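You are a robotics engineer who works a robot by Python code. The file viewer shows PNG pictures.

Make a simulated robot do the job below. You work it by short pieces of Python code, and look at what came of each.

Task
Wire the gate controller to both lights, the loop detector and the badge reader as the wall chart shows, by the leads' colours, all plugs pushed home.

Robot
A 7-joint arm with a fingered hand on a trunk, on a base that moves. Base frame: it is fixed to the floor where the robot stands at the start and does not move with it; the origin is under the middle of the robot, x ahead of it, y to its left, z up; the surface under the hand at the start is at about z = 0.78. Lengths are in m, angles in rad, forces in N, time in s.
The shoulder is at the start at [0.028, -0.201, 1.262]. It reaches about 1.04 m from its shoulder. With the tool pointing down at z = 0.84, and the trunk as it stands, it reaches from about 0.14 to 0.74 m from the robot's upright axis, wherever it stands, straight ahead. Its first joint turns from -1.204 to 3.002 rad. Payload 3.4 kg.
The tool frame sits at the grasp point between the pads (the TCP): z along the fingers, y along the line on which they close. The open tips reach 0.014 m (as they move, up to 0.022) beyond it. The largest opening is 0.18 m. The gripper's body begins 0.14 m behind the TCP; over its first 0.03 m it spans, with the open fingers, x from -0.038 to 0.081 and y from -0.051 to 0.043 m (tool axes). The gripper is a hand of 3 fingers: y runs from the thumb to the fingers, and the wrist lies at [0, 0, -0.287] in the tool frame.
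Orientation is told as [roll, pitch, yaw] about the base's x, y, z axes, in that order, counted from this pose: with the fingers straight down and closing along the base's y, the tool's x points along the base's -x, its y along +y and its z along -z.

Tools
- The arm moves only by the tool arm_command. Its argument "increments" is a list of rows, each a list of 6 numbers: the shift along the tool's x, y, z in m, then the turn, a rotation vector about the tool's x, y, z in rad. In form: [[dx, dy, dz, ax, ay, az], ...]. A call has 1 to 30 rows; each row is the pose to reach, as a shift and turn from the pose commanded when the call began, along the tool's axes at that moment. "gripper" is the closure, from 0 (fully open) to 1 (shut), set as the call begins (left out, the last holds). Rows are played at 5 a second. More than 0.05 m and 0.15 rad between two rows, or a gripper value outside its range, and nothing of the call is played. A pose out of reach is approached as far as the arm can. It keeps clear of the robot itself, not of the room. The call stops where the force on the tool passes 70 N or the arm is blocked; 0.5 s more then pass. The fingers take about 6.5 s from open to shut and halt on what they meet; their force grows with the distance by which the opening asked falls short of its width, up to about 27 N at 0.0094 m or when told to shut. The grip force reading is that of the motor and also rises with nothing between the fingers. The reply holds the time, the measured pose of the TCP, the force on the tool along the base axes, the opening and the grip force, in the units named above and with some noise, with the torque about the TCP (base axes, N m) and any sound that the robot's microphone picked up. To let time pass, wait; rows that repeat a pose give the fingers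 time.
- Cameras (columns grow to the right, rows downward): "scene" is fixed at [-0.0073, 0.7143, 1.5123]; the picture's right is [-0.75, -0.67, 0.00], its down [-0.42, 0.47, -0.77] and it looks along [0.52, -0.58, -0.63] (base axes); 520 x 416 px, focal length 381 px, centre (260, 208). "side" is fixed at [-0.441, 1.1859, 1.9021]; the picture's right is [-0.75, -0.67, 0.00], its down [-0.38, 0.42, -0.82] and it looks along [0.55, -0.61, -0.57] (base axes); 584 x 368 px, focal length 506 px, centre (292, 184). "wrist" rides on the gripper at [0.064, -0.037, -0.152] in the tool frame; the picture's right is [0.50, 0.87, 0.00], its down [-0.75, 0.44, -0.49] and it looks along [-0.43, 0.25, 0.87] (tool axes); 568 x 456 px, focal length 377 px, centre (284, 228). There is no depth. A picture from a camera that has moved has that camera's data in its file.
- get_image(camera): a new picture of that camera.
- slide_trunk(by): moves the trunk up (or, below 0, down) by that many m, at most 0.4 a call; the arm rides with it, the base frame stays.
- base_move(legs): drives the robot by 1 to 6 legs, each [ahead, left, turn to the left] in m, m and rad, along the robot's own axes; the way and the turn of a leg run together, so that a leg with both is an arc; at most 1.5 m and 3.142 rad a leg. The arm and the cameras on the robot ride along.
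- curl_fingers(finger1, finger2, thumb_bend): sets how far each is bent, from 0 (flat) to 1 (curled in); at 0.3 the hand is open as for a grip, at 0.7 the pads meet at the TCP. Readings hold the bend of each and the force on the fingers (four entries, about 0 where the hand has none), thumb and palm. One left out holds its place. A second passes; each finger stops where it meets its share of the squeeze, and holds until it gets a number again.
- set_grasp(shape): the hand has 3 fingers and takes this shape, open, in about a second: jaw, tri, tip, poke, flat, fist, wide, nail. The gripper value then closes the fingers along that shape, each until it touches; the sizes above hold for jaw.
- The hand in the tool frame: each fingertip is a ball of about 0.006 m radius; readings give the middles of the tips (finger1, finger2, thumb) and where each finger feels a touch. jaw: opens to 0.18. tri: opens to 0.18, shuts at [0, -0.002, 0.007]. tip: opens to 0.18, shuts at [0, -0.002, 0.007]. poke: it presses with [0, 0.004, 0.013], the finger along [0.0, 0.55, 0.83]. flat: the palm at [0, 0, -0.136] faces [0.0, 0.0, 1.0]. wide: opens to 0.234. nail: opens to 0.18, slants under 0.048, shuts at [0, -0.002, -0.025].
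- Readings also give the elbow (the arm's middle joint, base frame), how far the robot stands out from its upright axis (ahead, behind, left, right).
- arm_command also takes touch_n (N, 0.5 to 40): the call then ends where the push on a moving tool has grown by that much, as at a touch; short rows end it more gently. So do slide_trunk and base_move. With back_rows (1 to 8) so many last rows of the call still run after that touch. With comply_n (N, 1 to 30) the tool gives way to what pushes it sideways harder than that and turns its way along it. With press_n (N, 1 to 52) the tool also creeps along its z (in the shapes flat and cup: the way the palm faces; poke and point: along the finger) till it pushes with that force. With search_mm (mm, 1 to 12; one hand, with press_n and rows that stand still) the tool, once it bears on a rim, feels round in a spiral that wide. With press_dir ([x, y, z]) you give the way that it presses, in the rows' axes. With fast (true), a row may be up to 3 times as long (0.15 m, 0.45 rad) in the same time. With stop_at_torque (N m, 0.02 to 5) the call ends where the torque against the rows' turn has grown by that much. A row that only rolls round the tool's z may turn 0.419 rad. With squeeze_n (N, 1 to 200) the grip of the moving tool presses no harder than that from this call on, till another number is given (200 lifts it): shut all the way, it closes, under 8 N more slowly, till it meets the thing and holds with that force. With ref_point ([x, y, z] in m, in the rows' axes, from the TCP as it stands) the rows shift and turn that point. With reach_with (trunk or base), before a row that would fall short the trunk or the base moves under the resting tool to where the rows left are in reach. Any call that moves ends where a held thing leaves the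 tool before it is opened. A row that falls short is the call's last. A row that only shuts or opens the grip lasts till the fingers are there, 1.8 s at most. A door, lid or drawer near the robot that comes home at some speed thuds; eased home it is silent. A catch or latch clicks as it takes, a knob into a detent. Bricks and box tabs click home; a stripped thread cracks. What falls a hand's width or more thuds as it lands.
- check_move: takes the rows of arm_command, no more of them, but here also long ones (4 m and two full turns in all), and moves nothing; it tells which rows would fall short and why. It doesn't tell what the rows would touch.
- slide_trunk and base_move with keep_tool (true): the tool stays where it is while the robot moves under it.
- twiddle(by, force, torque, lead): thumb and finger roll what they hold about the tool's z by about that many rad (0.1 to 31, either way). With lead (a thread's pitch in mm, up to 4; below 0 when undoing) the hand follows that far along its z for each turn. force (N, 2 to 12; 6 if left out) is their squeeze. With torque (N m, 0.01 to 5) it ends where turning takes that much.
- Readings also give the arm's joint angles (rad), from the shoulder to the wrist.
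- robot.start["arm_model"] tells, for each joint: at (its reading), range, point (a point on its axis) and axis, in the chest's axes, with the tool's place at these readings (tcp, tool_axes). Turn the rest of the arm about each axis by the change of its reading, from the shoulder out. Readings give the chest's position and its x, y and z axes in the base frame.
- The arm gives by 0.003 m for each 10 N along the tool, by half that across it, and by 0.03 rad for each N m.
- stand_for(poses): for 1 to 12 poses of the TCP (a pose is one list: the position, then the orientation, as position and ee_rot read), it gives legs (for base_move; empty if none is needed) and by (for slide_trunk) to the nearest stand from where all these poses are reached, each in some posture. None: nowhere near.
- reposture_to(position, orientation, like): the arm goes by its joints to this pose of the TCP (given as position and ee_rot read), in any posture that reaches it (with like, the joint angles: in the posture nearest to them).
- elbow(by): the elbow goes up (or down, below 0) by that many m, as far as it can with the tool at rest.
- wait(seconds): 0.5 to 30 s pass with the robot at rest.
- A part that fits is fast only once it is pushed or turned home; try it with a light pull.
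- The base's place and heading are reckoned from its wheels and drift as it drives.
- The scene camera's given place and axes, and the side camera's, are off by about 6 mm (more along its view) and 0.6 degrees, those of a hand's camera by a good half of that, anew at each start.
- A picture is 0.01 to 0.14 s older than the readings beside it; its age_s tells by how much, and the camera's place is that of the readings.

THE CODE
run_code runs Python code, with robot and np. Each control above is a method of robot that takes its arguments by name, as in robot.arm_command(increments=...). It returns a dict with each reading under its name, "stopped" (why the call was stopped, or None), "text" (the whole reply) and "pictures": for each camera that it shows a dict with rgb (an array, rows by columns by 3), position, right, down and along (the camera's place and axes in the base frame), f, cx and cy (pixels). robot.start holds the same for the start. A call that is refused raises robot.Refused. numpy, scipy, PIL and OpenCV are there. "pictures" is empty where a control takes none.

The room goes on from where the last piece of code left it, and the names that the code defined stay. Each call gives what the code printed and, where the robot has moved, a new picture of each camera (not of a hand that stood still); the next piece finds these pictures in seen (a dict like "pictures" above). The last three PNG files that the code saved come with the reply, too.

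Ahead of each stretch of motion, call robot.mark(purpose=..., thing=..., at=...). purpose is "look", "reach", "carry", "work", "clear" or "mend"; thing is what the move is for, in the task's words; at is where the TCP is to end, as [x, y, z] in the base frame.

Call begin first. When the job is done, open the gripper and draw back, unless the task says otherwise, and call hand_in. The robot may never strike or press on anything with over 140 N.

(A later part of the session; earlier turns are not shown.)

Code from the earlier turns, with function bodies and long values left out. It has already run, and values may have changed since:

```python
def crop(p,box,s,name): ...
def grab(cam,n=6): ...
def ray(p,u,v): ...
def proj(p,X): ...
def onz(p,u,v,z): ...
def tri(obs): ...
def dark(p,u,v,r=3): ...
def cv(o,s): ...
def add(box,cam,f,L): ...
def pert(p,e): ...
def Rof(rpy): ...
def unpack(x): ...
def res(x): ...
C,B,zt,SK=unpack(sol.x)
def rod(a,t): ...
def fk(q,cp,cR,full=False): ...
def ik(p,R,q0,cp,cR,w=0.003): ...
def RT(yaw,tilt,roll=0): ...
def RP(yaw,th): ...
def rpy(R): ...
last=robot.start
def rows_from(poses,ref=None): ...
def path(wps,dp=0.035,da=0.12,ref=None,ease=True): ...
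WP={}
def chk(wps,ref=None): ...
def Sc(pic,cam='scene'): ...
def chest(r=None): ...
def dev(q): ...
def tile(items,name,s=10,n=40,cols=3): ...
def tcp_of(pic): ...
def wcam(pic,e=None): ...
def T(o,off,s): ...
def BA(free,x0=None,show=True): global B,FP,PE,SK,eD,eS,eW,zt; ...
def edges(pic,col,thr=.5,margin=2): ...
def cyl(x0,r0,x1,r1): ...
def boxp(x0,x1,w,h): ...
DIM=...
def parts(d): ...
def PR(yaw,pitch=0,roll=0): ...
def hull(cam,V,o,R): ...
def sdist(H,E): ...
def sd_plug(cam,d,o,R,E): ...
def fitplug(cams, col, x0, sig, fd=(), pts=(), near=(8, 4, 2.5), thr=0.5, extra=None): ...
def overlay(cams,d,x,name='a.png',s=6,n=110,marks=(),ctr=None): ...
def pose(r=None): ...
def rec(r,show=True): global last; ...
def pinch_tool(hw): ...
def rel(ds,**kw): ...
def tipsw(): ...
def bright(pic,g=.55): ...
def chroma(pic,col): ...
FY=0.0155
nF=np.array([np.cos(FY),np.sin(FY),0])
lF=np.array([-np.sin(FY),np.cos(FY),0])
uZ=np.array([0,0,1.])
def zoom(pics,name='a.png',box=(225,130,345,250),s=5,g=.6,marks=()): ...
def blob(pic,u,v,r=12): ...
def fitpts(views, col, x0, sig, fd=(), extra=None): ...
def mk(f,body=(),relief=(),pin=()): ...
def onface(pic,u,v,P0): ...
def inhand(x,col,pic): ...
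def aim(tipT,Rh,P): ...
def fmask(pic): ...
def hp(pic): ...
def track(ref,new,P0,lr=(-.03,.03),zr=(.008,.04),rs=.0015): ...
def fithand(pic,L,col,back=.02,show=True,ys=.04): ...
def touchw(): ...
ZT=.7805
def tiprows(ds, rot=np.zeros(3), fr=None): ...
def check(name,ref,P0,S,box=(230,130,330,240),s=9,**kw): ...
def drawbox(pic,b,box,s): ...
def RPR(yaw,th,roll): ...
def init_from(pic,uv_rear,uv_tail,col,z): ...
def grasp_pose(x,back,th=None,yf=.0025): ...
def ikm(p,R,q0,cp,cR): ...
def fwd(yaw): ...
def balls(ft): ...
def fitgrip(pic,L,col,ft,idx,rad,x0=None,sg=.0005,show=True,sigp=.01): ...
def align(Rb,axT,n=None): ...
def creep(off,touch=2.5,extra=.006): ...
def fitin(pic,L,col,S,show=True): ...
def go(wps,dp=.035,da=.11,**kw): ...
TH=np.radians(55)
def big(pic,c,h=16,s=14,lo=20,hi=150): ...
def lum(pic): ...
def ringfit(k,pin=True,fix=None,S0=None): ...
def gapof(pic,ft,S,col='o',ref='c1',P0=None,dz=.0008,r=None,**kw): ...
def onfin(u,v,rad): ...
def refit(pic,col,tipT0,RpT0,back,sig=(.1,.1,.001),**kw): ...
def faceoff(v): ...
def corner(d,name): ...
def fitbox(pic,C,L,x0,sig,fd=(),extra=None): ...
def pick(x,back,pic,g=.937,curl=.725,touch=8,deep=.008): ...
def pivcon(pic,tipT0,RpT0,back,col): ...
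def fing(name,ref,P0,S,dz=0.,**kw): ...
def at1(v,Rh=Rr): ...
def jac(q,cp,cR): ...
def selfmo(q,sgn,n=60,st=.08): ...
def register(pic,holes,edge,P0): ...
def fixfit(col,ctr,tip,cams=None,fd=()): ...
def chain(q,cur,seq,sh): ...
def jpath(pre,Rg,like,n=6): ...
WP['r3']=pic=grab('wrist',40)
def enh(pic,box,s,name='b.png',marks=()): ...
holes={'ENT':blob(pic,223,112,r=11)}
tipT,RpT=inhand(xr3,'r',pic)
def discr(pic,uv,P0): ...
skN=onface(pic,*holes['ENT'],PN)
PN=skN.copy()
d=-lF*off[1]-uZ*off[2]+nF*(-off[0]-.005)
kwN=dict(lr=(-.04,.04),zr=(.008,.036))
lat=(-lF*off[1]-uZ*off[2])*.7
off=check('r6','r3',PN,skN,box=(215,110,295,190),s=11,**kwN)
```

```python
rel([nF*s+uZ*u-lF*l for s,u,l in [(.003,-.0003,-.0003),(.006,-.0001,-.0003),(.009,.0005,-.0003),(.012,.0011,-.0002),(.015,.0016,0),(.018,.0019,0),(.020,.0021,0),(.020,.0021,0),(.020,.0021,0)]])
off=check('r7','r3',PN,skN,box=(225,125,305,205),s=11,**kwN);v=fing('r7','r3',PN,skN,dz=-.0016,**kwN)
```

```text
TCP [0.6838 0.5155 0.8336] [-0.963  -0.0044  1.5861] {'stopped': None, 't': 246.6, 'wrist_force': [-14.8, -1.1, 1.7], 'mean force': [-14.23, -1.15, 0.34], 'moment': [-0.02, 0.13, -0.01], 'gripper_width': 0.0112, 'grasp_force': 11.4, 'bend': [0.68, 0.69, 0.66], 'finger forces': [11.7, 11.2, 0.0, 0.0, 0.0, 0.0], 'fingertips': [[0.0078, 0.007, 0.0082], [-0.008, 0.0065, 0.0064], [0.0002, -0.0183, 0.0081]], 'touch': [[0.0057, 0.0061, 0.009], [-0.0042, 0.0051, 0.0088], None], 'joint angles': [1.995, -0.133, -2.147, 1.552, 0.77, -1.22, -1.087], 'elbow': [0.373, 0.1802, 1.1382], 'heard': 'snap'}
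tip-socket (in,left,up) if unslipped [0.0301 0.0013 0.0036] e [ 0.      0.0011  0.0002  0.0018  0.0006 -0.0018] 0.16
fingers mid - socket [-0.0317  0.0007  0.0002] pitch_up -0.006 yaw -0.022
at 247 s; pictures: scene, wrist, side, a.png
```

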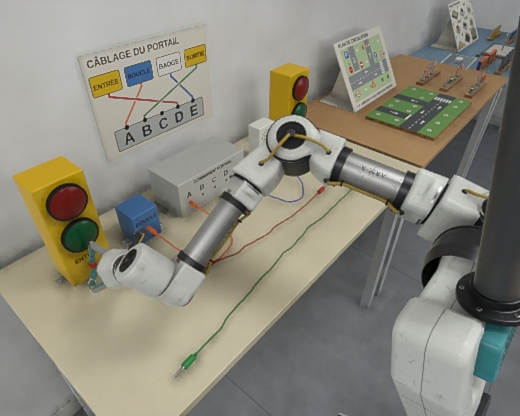

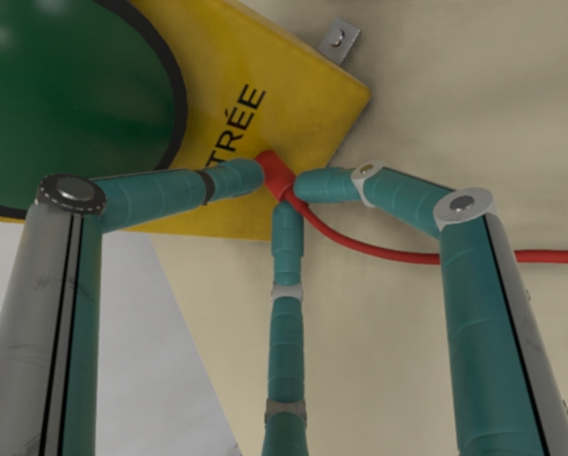

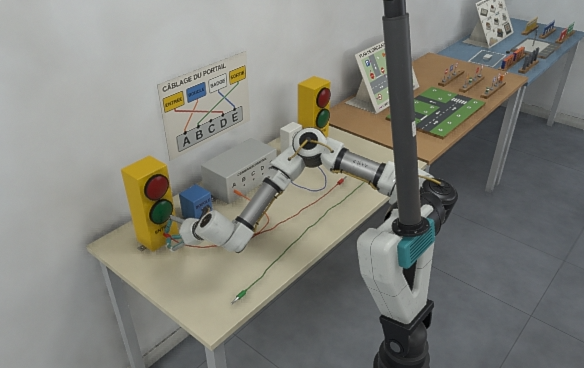

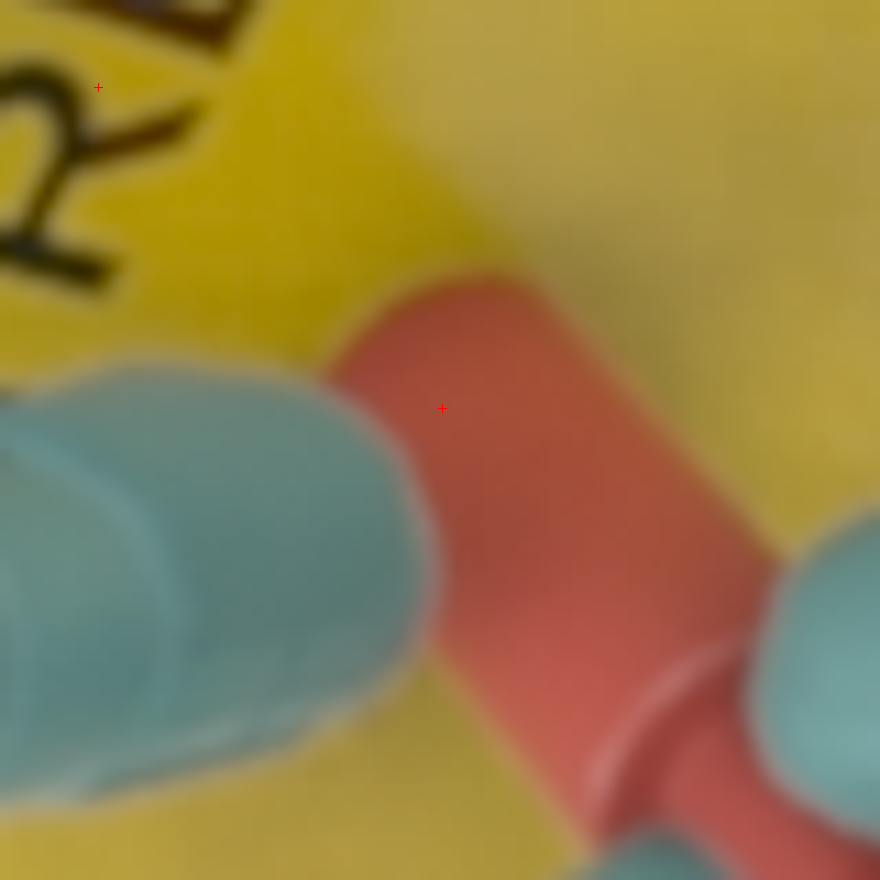

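```python
print(gapof(WP['r7'],last['fingertips'],skN,col='r',ref='r3',P0=PN,dz=-.0016,**kwN))
f=T((225,125),(0,0),11);L=mk(f,body=[(328,375),(370,320),(420,285),(480,272),(530,282),(600,358),(690,458),(775,555),(432,645),(510,748),(585,845)])
e=track(WP['r3'],WP['r7'],PN,**kwN)[1];fitin(WP['r7'],L,'r',skN-e[:3],show=False)
b_=-uZ*.0037-nF*.0112-lF*.0005
rel([b_*s for s in (.33,.67,1)]+[b_-nF*.003]*3)
off=check('r8','r3',PN,skN,box=(225,125,305,205),s=11,**kwN);v=fing('r8','r3',PN,skN,dz=-.0016,**kwN)
sc=grab('scene',12);sd=grab('side',12);crop(sc,(280,160,380,240),10,'b.png');crop(sd,(190,140,410,320),5,'c.png')
```

```text
{'gap': np.float64(5.3), 'pitch_up': -0.006, 'yaw': -0.022, 'fing': 31.7, 't': np.float64(-2.25)}
fit [ 0.7181  0.5153  0.8241  0.0114 -0.0406 -0.    ] {} rms 0.27 sd [0.0004 0.0002 0.0003 0.0231 0.0407 0.001 ]
gap -8.30895778305556e-05
TCP [0.6787 0.5139 0.8309] [-0.9725 -0.0049  1.5809] {'stopped': None, 't': 247.9, 'wrist_force': [3.1, 1.2, 0.3], 'mean force': [2.22, 0.98, 0.28], 'moment': [-0.02, -0.01, 0.02], 'gripper_width': 0.0059, 'grasp_force': 5.5, 'bend': [0.7, 0.7, 0.66], 'finger forces': [5.0, 6.1, 0.0, 0.0, 0.0, 0.1], 'fingertips': [[0.0073, 0.002, 0.007], [-0.0084, 0.0007, 0.007], [0.0002, -0.0183, 0.0081]], 'touch': [[0.0021, 0.0016, 0.007], [-0.0039, 0.0013, 0.0081], None], 'joint angles': [1.991, -0.129, -2.15, 1.578, 0.749, -1.244, -1.061], 'elbow': [0.3734, 0.18, 1.1396]}
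tip-socket (in,left,up) if unslipped [ 0.0253 -0.0008  0.0002] e [ 0.0003  0.0008 -0.0011  0.001   0.0006 -0.0014] 0.13
fingers mid - socket [-0.0337 -0.0007  0.0008] pitch_up -0.025 yaw 0.021
at 248 s; pictures: scene, wrist, side, a.png, b.png, c.png
```

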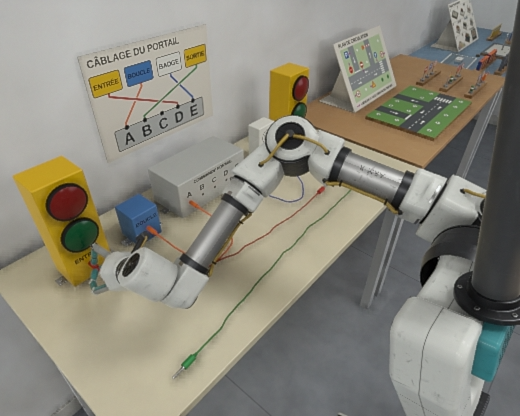

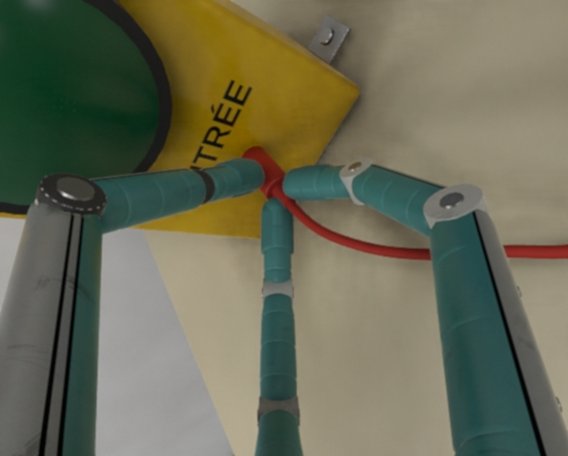

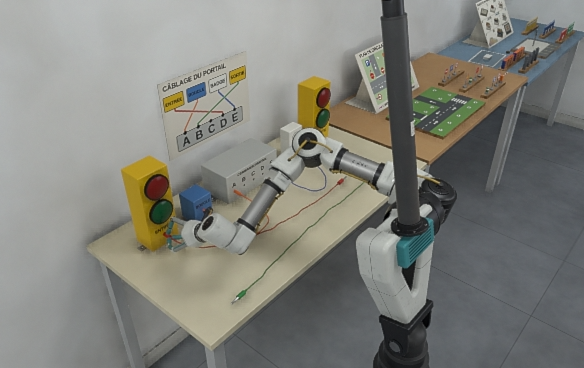

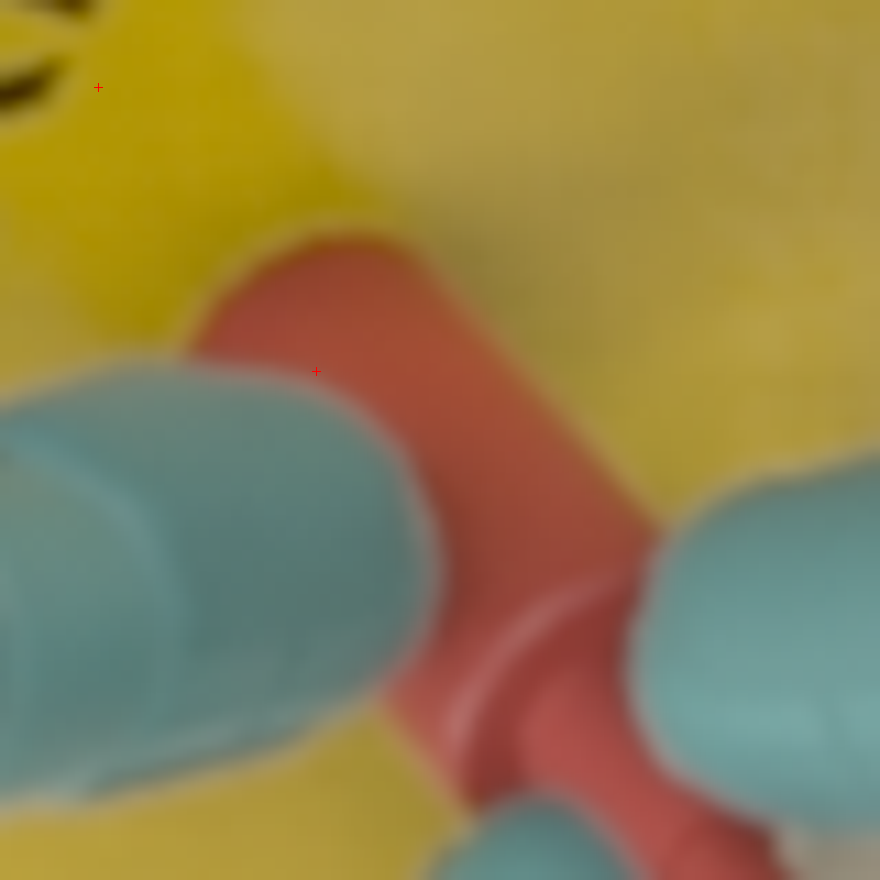

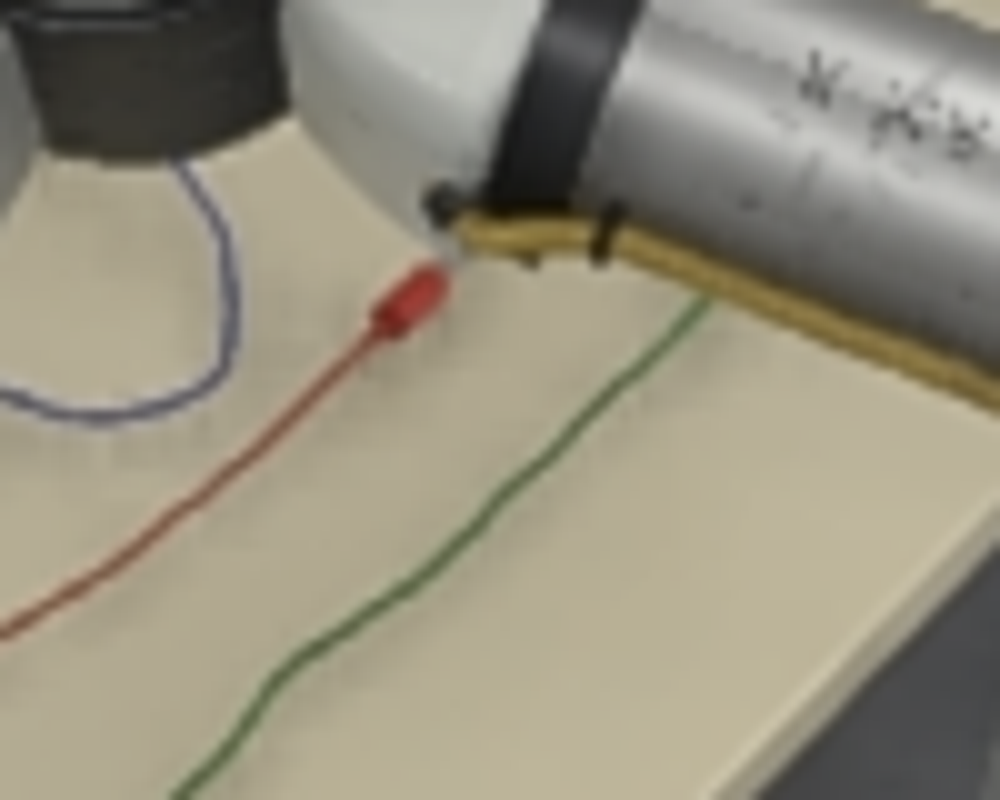

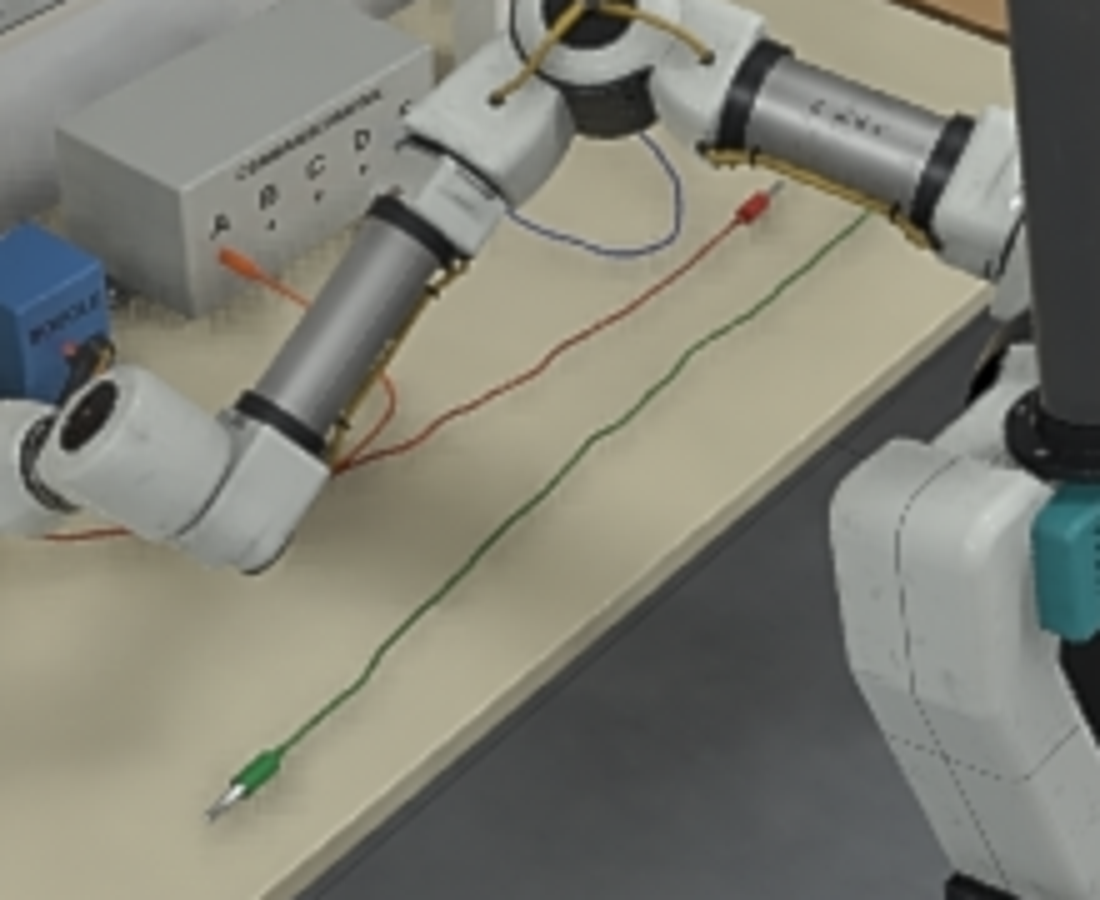

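```python
z=ZT+.007
a=onz(Sc(sc),280+41.1,160+30.2,z);b=onz(Sc(sc),280+32,160+39,ZT+.005);a2=onz(Sc(sd,'side'),190+752/5,140+208/5,z);b2=onz(Sc(sd,'side'),190+783/5,140+182/5,z)
print(a,a2,np.arctan2(*(a-b)[1::-1]),np.arctan2(*(b2-a2)[1::-1]))
yw=(np.arctan2(*(a-b)[1::-1])+np.arctan2(*(b2-a2)[1::-1]))/2
xr5=np.r_[(a+a2)/2+[-.001,-.003,0]+.0136*np.array([np.cos(yw),np.sin(yw),0]),yw,0,0];pg,Rg=grasp_pose(xr5,.0312)
p,R=pose()
W=[(np.array([.60,.26,.885]),RP(-.55,TH)),(np.array([.52,.02,.87]),RP(-1.15,TH)),(pg-Rg[:,2]*.012+uZ*.028,Rg),(pg+uZ*.010,Rg)]
chk([(p+uZ*.04-nF*.02,R)]+W+[(pg-uZ*.005,Rg)])
robot.mark(purpose='clear',thing='red plug in the entry light',at=[float(a) for a in p+uZ*.035-nF*.022])
rel([[0,0,0],uZ*.008-nF*.004,uZ*.035-nF*.022],gripper=.875);assert not last['stopped']
robot.mark(purpose='reach',thing='red lead, free plug',at=[float(a) for a in pg])
go(W,dp=.04,da=.11)
WP['r9']=grab('wrist',20)
zoom([WP['r9']],box=(205,95,335,225),s=8,g=.6)
```

```text
[ 0.4948 -0.1508  0.7875] [ 0.4954 -0.1503  0.7875] -1.500904018684504 -1.4948934928345552
6 every row is in reach
fingertips at the last pose, as now bent (base frame): [[0.484, -0.138, 0.787], [0.499, -0.137, 0.788], [0.492, -0.149, 0.803]]
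TCP [0.6547 0.5155 0.8652] [-0.9732 -0.0072  1.5828] {'stopped': None, 't': 249.8, 'wrist_force': [0.4, -0.3, 0.2], 'moment': [-0.01, 0.01, 0.0], 'gripper_width': 0.0247, 'grasp_force': 0.0, 'bend': [0.65, 0.65, 0.65], 'finger forces': [0.0, 0.0, 0.1, 0.0, 0.0, 0.0], 'fingertips': [[0.0145, 0.0087, 0.0063], [-0.0158, 0.0093, 0.0074], [0.0004, -0.0178, 0.0076]], 'joint angles': [2.053, -0.106, -2.094, 1.676, 0.792, -1.309, -1.063], 'elbow': [0.3729, 0.1744, 1.1613]}
TCP [ 0.4919 -0.1341  0.8081] [-0.9629  0.0057  0.0701] {'stopped': None, 't': 254.6, 'wrist_force': [-0.1, 0.5, -0.4], 'moment': [0.03, -0.02, -0.02], 'gripper_width': 0.0247, 'grasp_force': 0.0, 'bend': [0.65, 0.65, 0.65], 'finger forces': [0.1, 0.0, 0.0, 0.0, 0.0, 0.0], 'fingertips': [[0.0145, 0.0087, 0.0063], [-0.0158, 0.0093, 0.0074], [0.0004, -0.0178, 0.0076]], 'joint angles': [2.154, 0.775, -2.386, 2.094, 1.178, -1.876, -0.36], 'elbow': [0.2797, -0.1509, 1.159]}
at 255 s; pictures: scene, wrist, side, a.png
```

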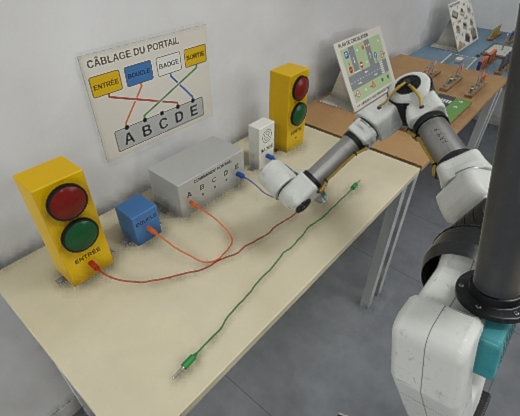

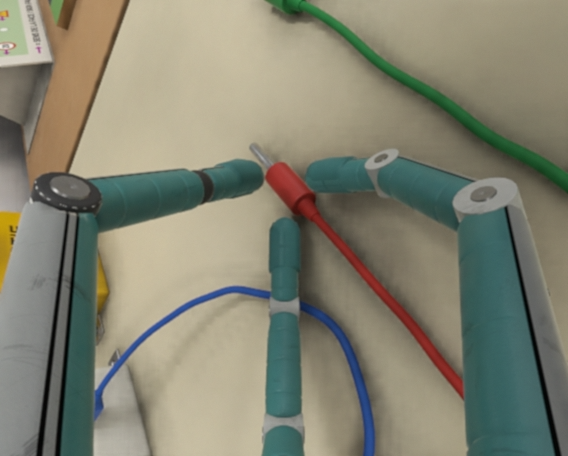

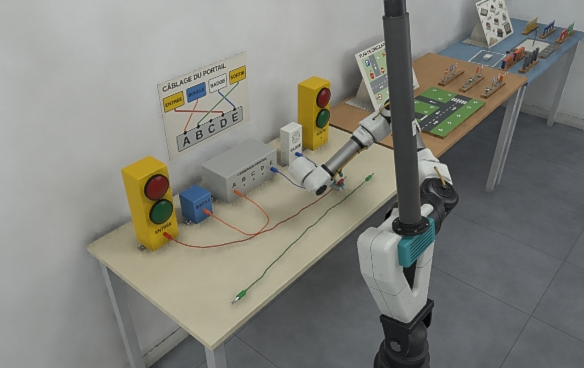

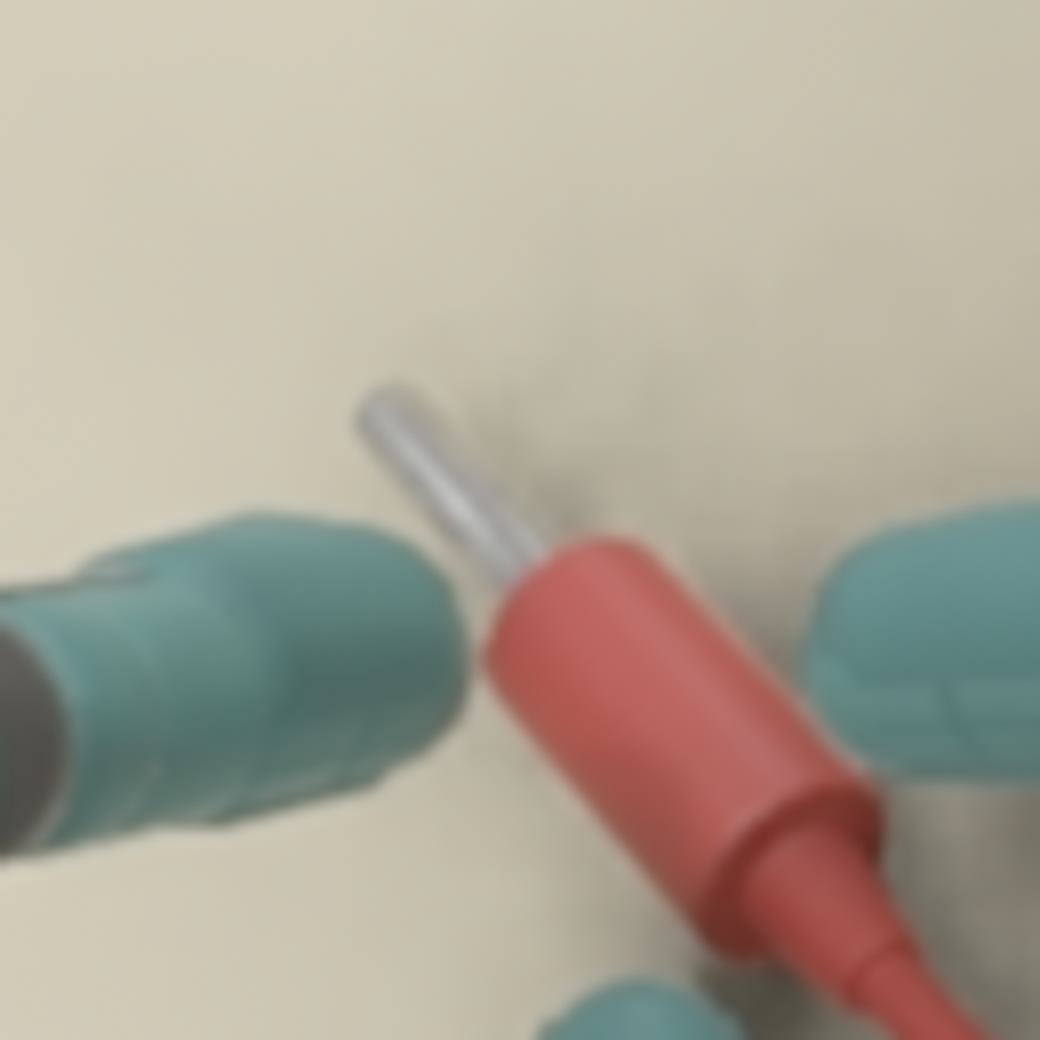

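```python
pic=WP['r9'];f=T((205,95),(0,0),8)
L=mk(f,body=[(483,655),(492,618),(525,575),(562,548),(603,536),(640,546),(690,600),(780,692),(870,790),(497,693),(570,785),(640,868),(705,942),(735,958)],relief=[(800,962),(850,1006),(893,905),(912,945)],pin=[(354,422),(365,395),(393,380),(415,390),(375,455),(430,518),(490,588),(480,470),(535,535)])
xr9,_=fitpts([(wcam(pic),L)],'r',xr5,[.005,.005,.005,.2,.002,.001],extra=lambda o,R:[(o[2]-.007-ZT+.0003)/.0005])
overlay([wcam(pic)],DIM['r'],xr9,s=7,n=140,name='b.png')
print([np.round(PR(xr9[3]).T@(onz(wcam(pic),*uv,ZT+.003)-xr9[:3]),3) for uv in [(235,290),(310,308),(345,345),(365,410)]])
pick(xr9,.0312,pic,g=.912,touch=7.5)
WP['r10']=grab('wrist',20)
zoom([WP['r10']],box=(205,95,335,225),s=8,g=.6)
```

```text
fit [ 0.4983 -0.1685  0.787  -1.4849  0.0001 -0.    ] {} rms 0.66 sd [0.0002 0.0004 0.0004 0.0035 0.0019 0.001 ]
[array([-0.017,  0.073, -0.003]), array([-0.064,  0.036, -0.003]), array([-0.089,  0.032, -0.003]), array([-0.113,  0.043, -0.003])]
TCP [ 0.4947 -0.1329  0.795 ] [-0.9652  0.0018  0.089 ] {'stopped': "stopped in row 13: the force on the tool changed by as much as was asked; the commanded pose now lies on the row's line, as far along as the tool got", 't': 258.0, 'wrist_force': [0.3, -1.6, 6.7], 'moment': [-0.02, -0.01, 0.02], 'gripper_width': 0.0158, 'grasp_force': 0.1, 'bend': [0.67, 0.67, 0.66], 'finger forces': [3.0, 4.1, 0.1, 0.0, 0.0, 0.0], 'fingertips': [[0.0116, 0.0061, 0.0072], [-0.0119, 0.0052, 0.0071], [-0.0006, -0.0135, 0.007]], 'touch': [[0.0185, 0.0143, 0.0069], [-0.0187, 0.0139, 0.0071], None], 'joint angles': [2.122, 0.77, -2.391, 2.086, 1.145, -1.859, -0.354], 'elbow': [0.2845, -0.1491, 1.153], 'stopped in row 13': "the force on the tool changed by as much as was asked; the commanded pose now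 lies on the row's line, as far along as the tool got"}
[[ 0.4833 -0.1364  0.7859]
 [ 0.5068 -0.1347  0.7867]
 [ 0.4965 -0.1463  0.8022]] [array([ 0.476 , -0.1321,  0.7794]), array([ 0.5131, -0.1292,  0.7795]), None]
TCP [ 0.4953 -0.1318  0.7922] [-0.961   0.0046  0.0881] {'stopped': None, 't': 259.0, 'wrist_force': [-0.1, -0.6, 0.4], 'mean force': [-0.17, -0.25, 2.12], 'moment': [-0.03, -0.03, 0.02], 'gripper_width': 0.0036, 'grasp_force': 6.0, 'bend': [0.69, 0.69, 0.67], 'finger forces': [5.4, 5.7, 0.0, 0.1, 0.6, 0.1], 'fingertips': [[0.0071, 0.0026, 0.0065], [-0.008, 0.0025, 0.0073], [-0.0006, -0.0135, 0.007]], 'touch': [[0.0037, 0.0016, 0.0077], [-0.0036, 0.0025, 0.0067], [-0.0003, -0.0091, 0.0111]], 'joint angles': [2.121, 0.77, -2.393, 2.086, 1.145, -1.857, -0.353], 'elbow': [0.2845, -0.1491, 1.153]}
[[ 0.4885 -0.1363  0.7864]
 [ 0.5036 -0.1357  0.786 ]
 [ 0.4971 -0.1452  0.7993]] [array([ 0.4921, -0.1375,  0.7865]), array([ 0.4992, -0.1356,  0.7863]), array([ 0.4969, -0.1461,  0.7933])]
at 259 s; pictures: scene, wrist, side, b.png, a.png
```

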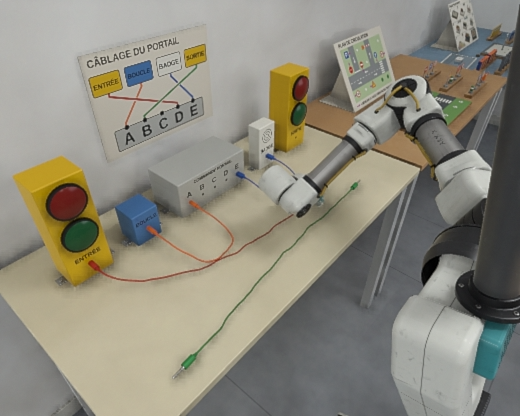

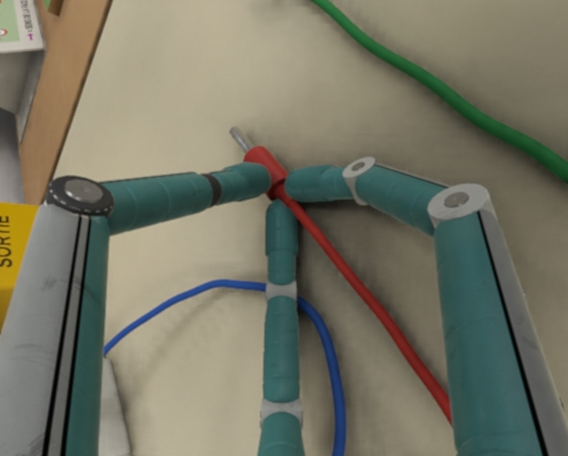

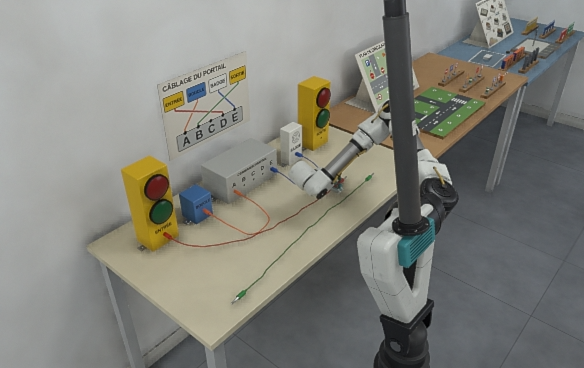

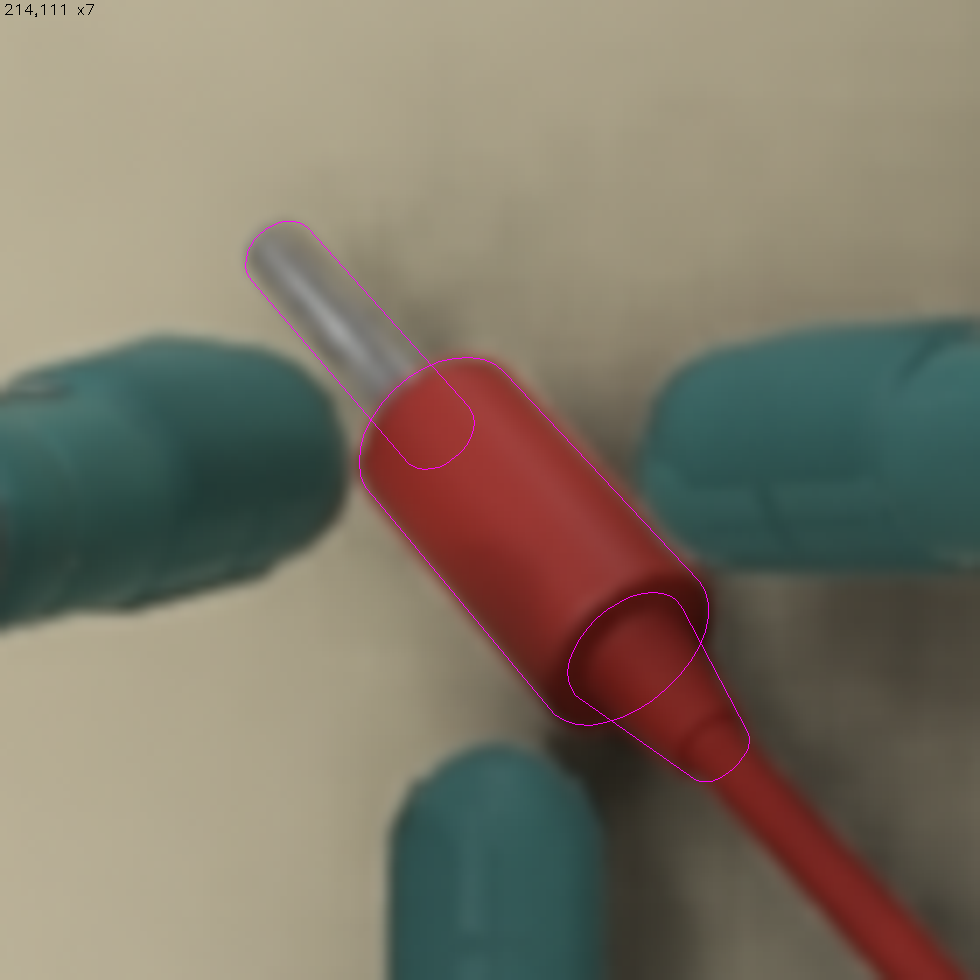

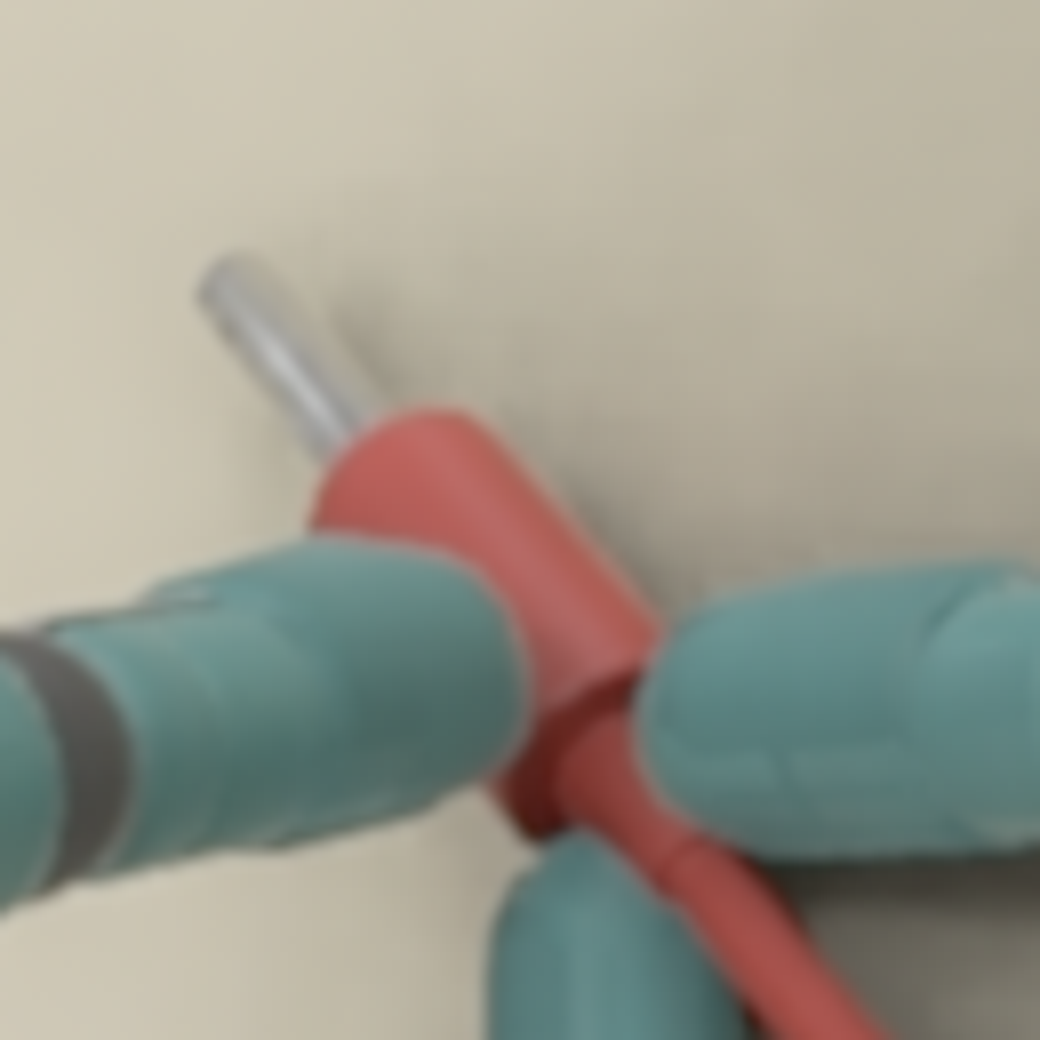

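```python
pic=WP['r10']
L=mk(f,body=[(309,525),(320,485),(350,445),(390,417),(432,408),(472,418),(525,478),(585,548),(655,628),(490,790),(525,833)],relief=[(600,832),(662,897),(735,848)],pin=[(195,294),(207,267),(236,251),(258,262),(213,326),(268,394),(322,462),(330,348),(378,408)])
xr10,_=fitpts([(wcam(pic),L)],'r',xr9,[.005,.005,.005,.2,.02,.001],extra=lambda o,R:[(o[2]-.007-ZT+.0006)/.0002])
tipT,RpT=inhand(xr10,'r',pic);print(tipT);p,R=pose();print([PR(*xr10[3:]).T@(p+R@a-xr10[:3]) for a in balls(last['fingertips'])])
Rs_=RP(FY,TH);tgt=SK['D']+[-.001,-.002,0]-nF*.02-Rs_@tipT
robot.mark(purpose='carry',thing='red plug, to socket D of the gate controller',at=[float(a) for a in tgt])
r=go([(p+[0,.002,.016],R),(np.array([.515,-.095,.84]),RP(-1.15,TH)),(np.array([.57,-.005,.845]),RP(-.5,TH)),(tgt-nF*.014+uZ*.003-lF*.002,RP(-.03,TH)),(tgt,Rs_)],dp=.016,da=.075)
WP['r11']=grab('wrist',40)
zoom([WP['r11']],box=(185,75,335,225),s=7,g=.7,marks=[SK['D'],last['p']+last['R']@tipT]);enh(WP['r11'],(210,100,280,170),14)
```

```text
fit [ 0.4986 -0.1691  0.7867 -1.4802 -0.0205  0.    ] {} rms 0.73 sd [0.0002 0.0003 0.0002 0.0043 0.0064 0.001 ]
[-0.0001 -0.0319  0.0562]
[array([-0.0333, -0.0084, -0.0021]), array([-0.0325,  0.0094, -0.0026]), array([-0.0226,  0.0007,  0.0129])]
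TCP [0.6408 0.0418 0.8315] [-0.9596 -0.0033  1.5891] {'stopped': None, 't': 264.1, 'wrist_force': [-0.1, -0.6, 0.0], 'moment': [-0.03, 0.01, -0.02], 'gripper_width': 0.0034, 'grasp_force': 5.1, 'bend': [0.69, 0.69, 0.67], 'finger forces': [5.3, 5.6, 0.0, 0.1, 0.2, 0.1], 'fingertips': [[0.0071, 0.0026, 0.0065], [-0.008, 0.0025, 0.0073], [-0.0006, -0.0135, 0.007]], 'touch': [[0.0031, 0.0023, 0.0071], [-0.0041, 0.0032, 0.0069], None], 'joint angles': [1.908, 1.15, -2.122, 2.203, 0.262, -0.955, -1.515], 'elbow': [0.1827, -0.2341, 1.0828]}
at 264 s; pictures: scene, wrist, side, a.png, b.png
```

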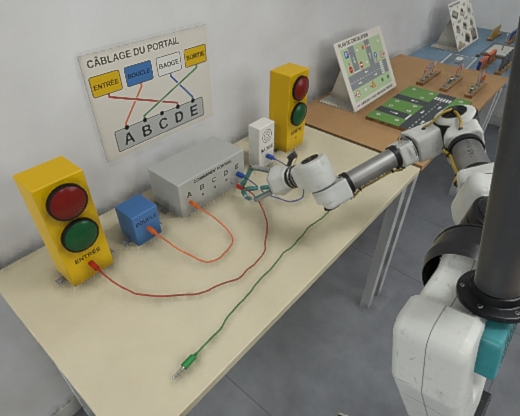

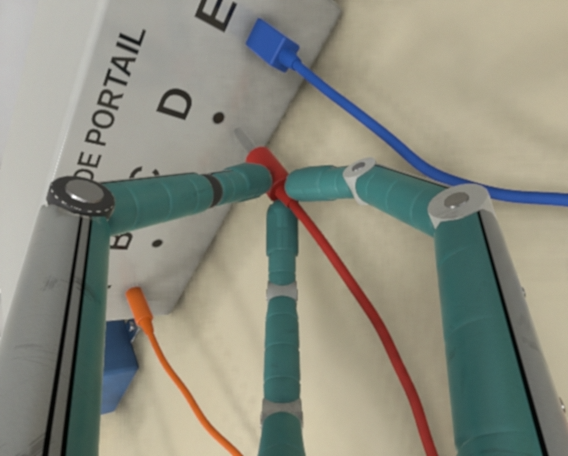

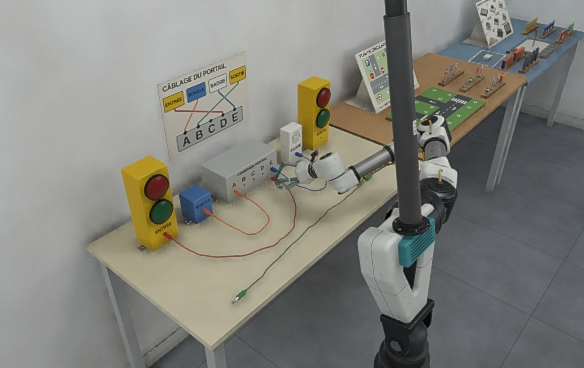

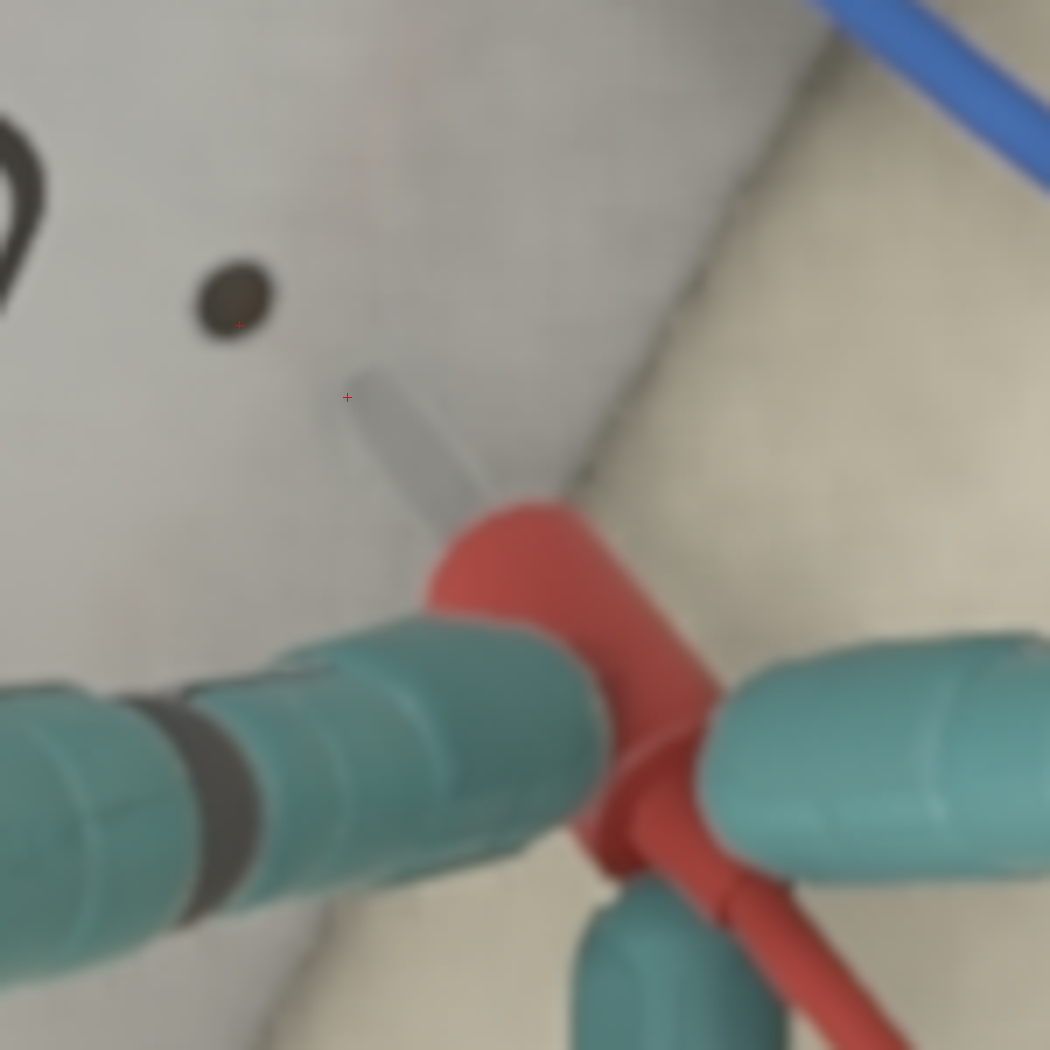

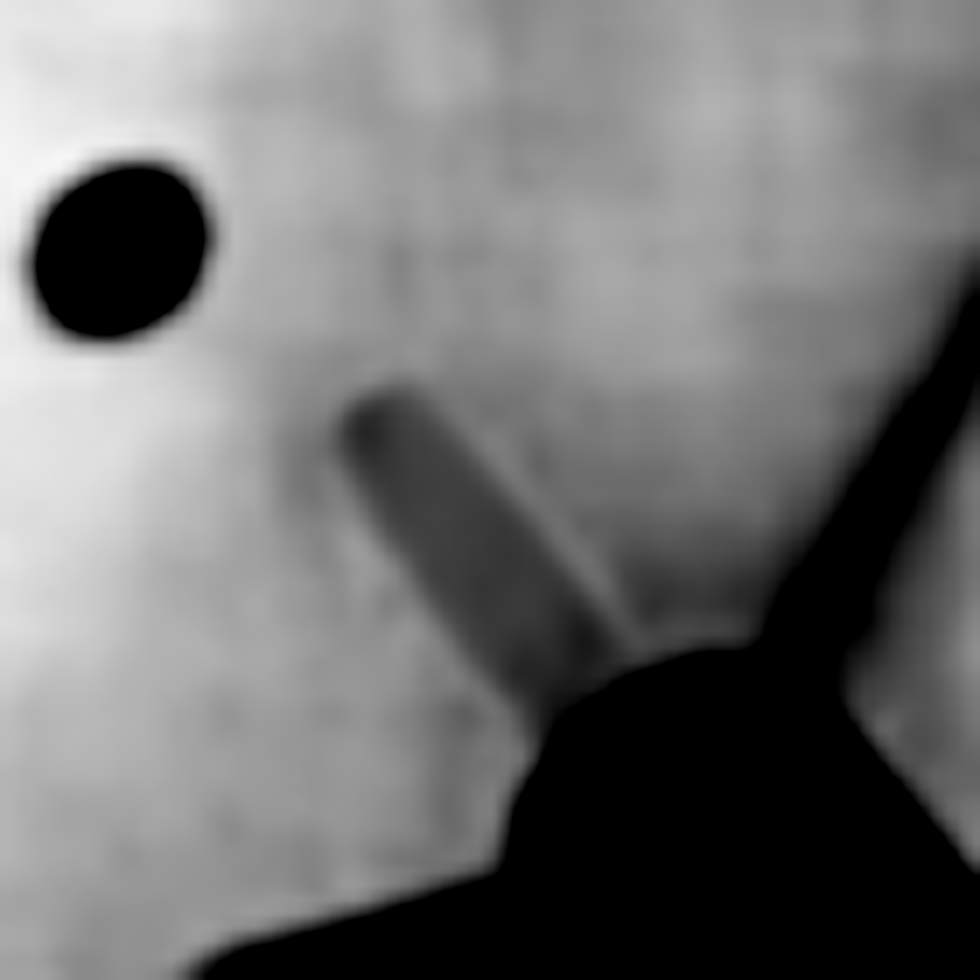

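```python
pic=WP['r11'];f=T((185,75),(0,0),7);f2=T((210,100),(0,0),14)
L=mk(f,body=[(424,605),(432,570),(458,535),(495,508),(535,499),(572,509),(615,562),(665,622),(718,686),(570,828),(605,870)],relief=[(665,868),(722,922),(790,890)])+mk(f2,pin=[(330,440),(352,392),(400,374),(436,390),(345,490),(430,615),(520,735),(545,515),(630,625)])
x0,ex=pivcon(pic,tipT,RpT,.033,'r')
xr11,_=fitpts([(wcam(pic),L)],'r',x0,[.005,.005,.005,.1,.1,.001],extra=ex)
overlay([wcam(pic)],DIM['r'],xr11,s=7,n=140)
holes={'D':blob(pic,218.5,118,r=11),'B':blob(pic,157.5,244,r=9)}
t=register(pic,holes,[f(825,58),f(742,195),f(670,330),f(585,477),f(325,938),f(265,1030)],SK['D'])
skR=onface(pic,*holes['D'],SK['D']+t);PRd=skR.copy()
tipT,RpT=inhand(xr11,'r',pic);off=faceoff(tcp_of(pic)[0]+tcp_of(pic)[1]@tipT-skR);print(off,tipT)
print(faceoff(onface(pic,*holes['B'],PRd)-skR))
```

```text
fit [ 0.6782  0.0422  0.8245  0.0141 -0.062   0.0079] {} rms 0.51 sd [0.0002 0.0001 0.0001 0.0034 0.0047 0.001 ]
shift [-0.0013 -0.0017  0.001 ] res [ 0.7  0.1  0.3  0.6 -0.7  0.5 -0.8 -0.5 -1.4  0.7 -0.4 -0.6  0.3] sd [0.0005 0.0003 0.0004]
[-0.0202 -0.0029 -0.0024] [ 0.0004 -0.0298  0.0576]
[0.     0.0999 0.0001]
at 264 s; pictures: a.png
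```

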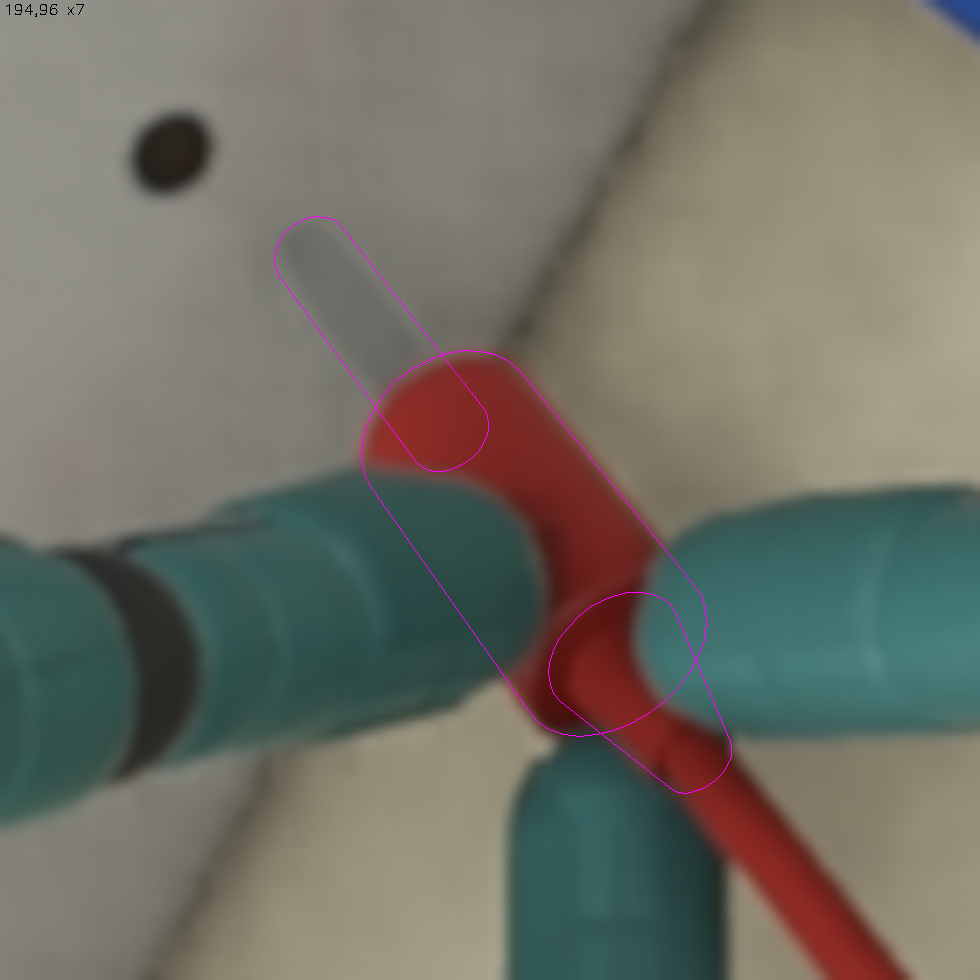

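```python
p,R=tcp_of(pic);tipT=tipT+R.T@(uZ*.0005-nF*.0007-lF*.0003);off=faceoff(p+R@tipT-skR)
robot.mark(purpose='work',thing='red plug into socket D of the gate controller',at=[.689,.046,.833])
d=-lF*off[1]-uZ*off[2]+nF*(-off[0]-.005)
rel(tiprows([d*s for s in (.3,.6,.85,1)],rot=uZ*.005-lF*.05,fr=[.35,.7,1]))
kwR=dict(lr=(-.025,.025),zr=(.009,.07))
off=check('r12','r11',PRd,skR,box=(205,100,285,180),s=11,**kwR);v0=fing('r12','r11',PRd,skR,dz=-.002,**kwR)
```

```text
TCP [0.6564 0.0468 0.8276] [-1.0148  0.0026  1.5866] {'stopped': None, 't': 265.2, 'wrist_force': [0.8, 0.0, 0.3], 'moment': [-0.01, -0.02, 0.01], 'gripper_width': 0.0034, 'grasp_force': 5.7, 'bend': [0.69, 0.69, 0.67], 'finger forces': [5.5, 5.4, 0.0, 0.0, 0.2, 0.1], 'fingertips': [[0.0071, 0.0026, 0.0065], [-0.008, 0.0025, 0.0073], [-0.0006, -0.0135, 0.007]], 'touch': [[0.0031, 0.0033, 0.0064], [-0.0041, 0.0028, 0.0064], None], 'joint angles': [1.859, 1.122, -2.108, 2.154, 0.161, -0.942, -1.452], 'elbow': [0.194, -0.2283, 1.0759]}
tip-socket (in,left,up) if unslipped [-0.0052  0.0007 -0.0004] e [-0.0004 -0.0009  0.0019  0.0039  0.0003  0.0034] 0.14
fingers mid - socket [-0.0642  0.0016 -0.0007] pitch_up 0.011 yaw -0.025
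at 265 s; pictures: scene, wrist, side, a.png
```

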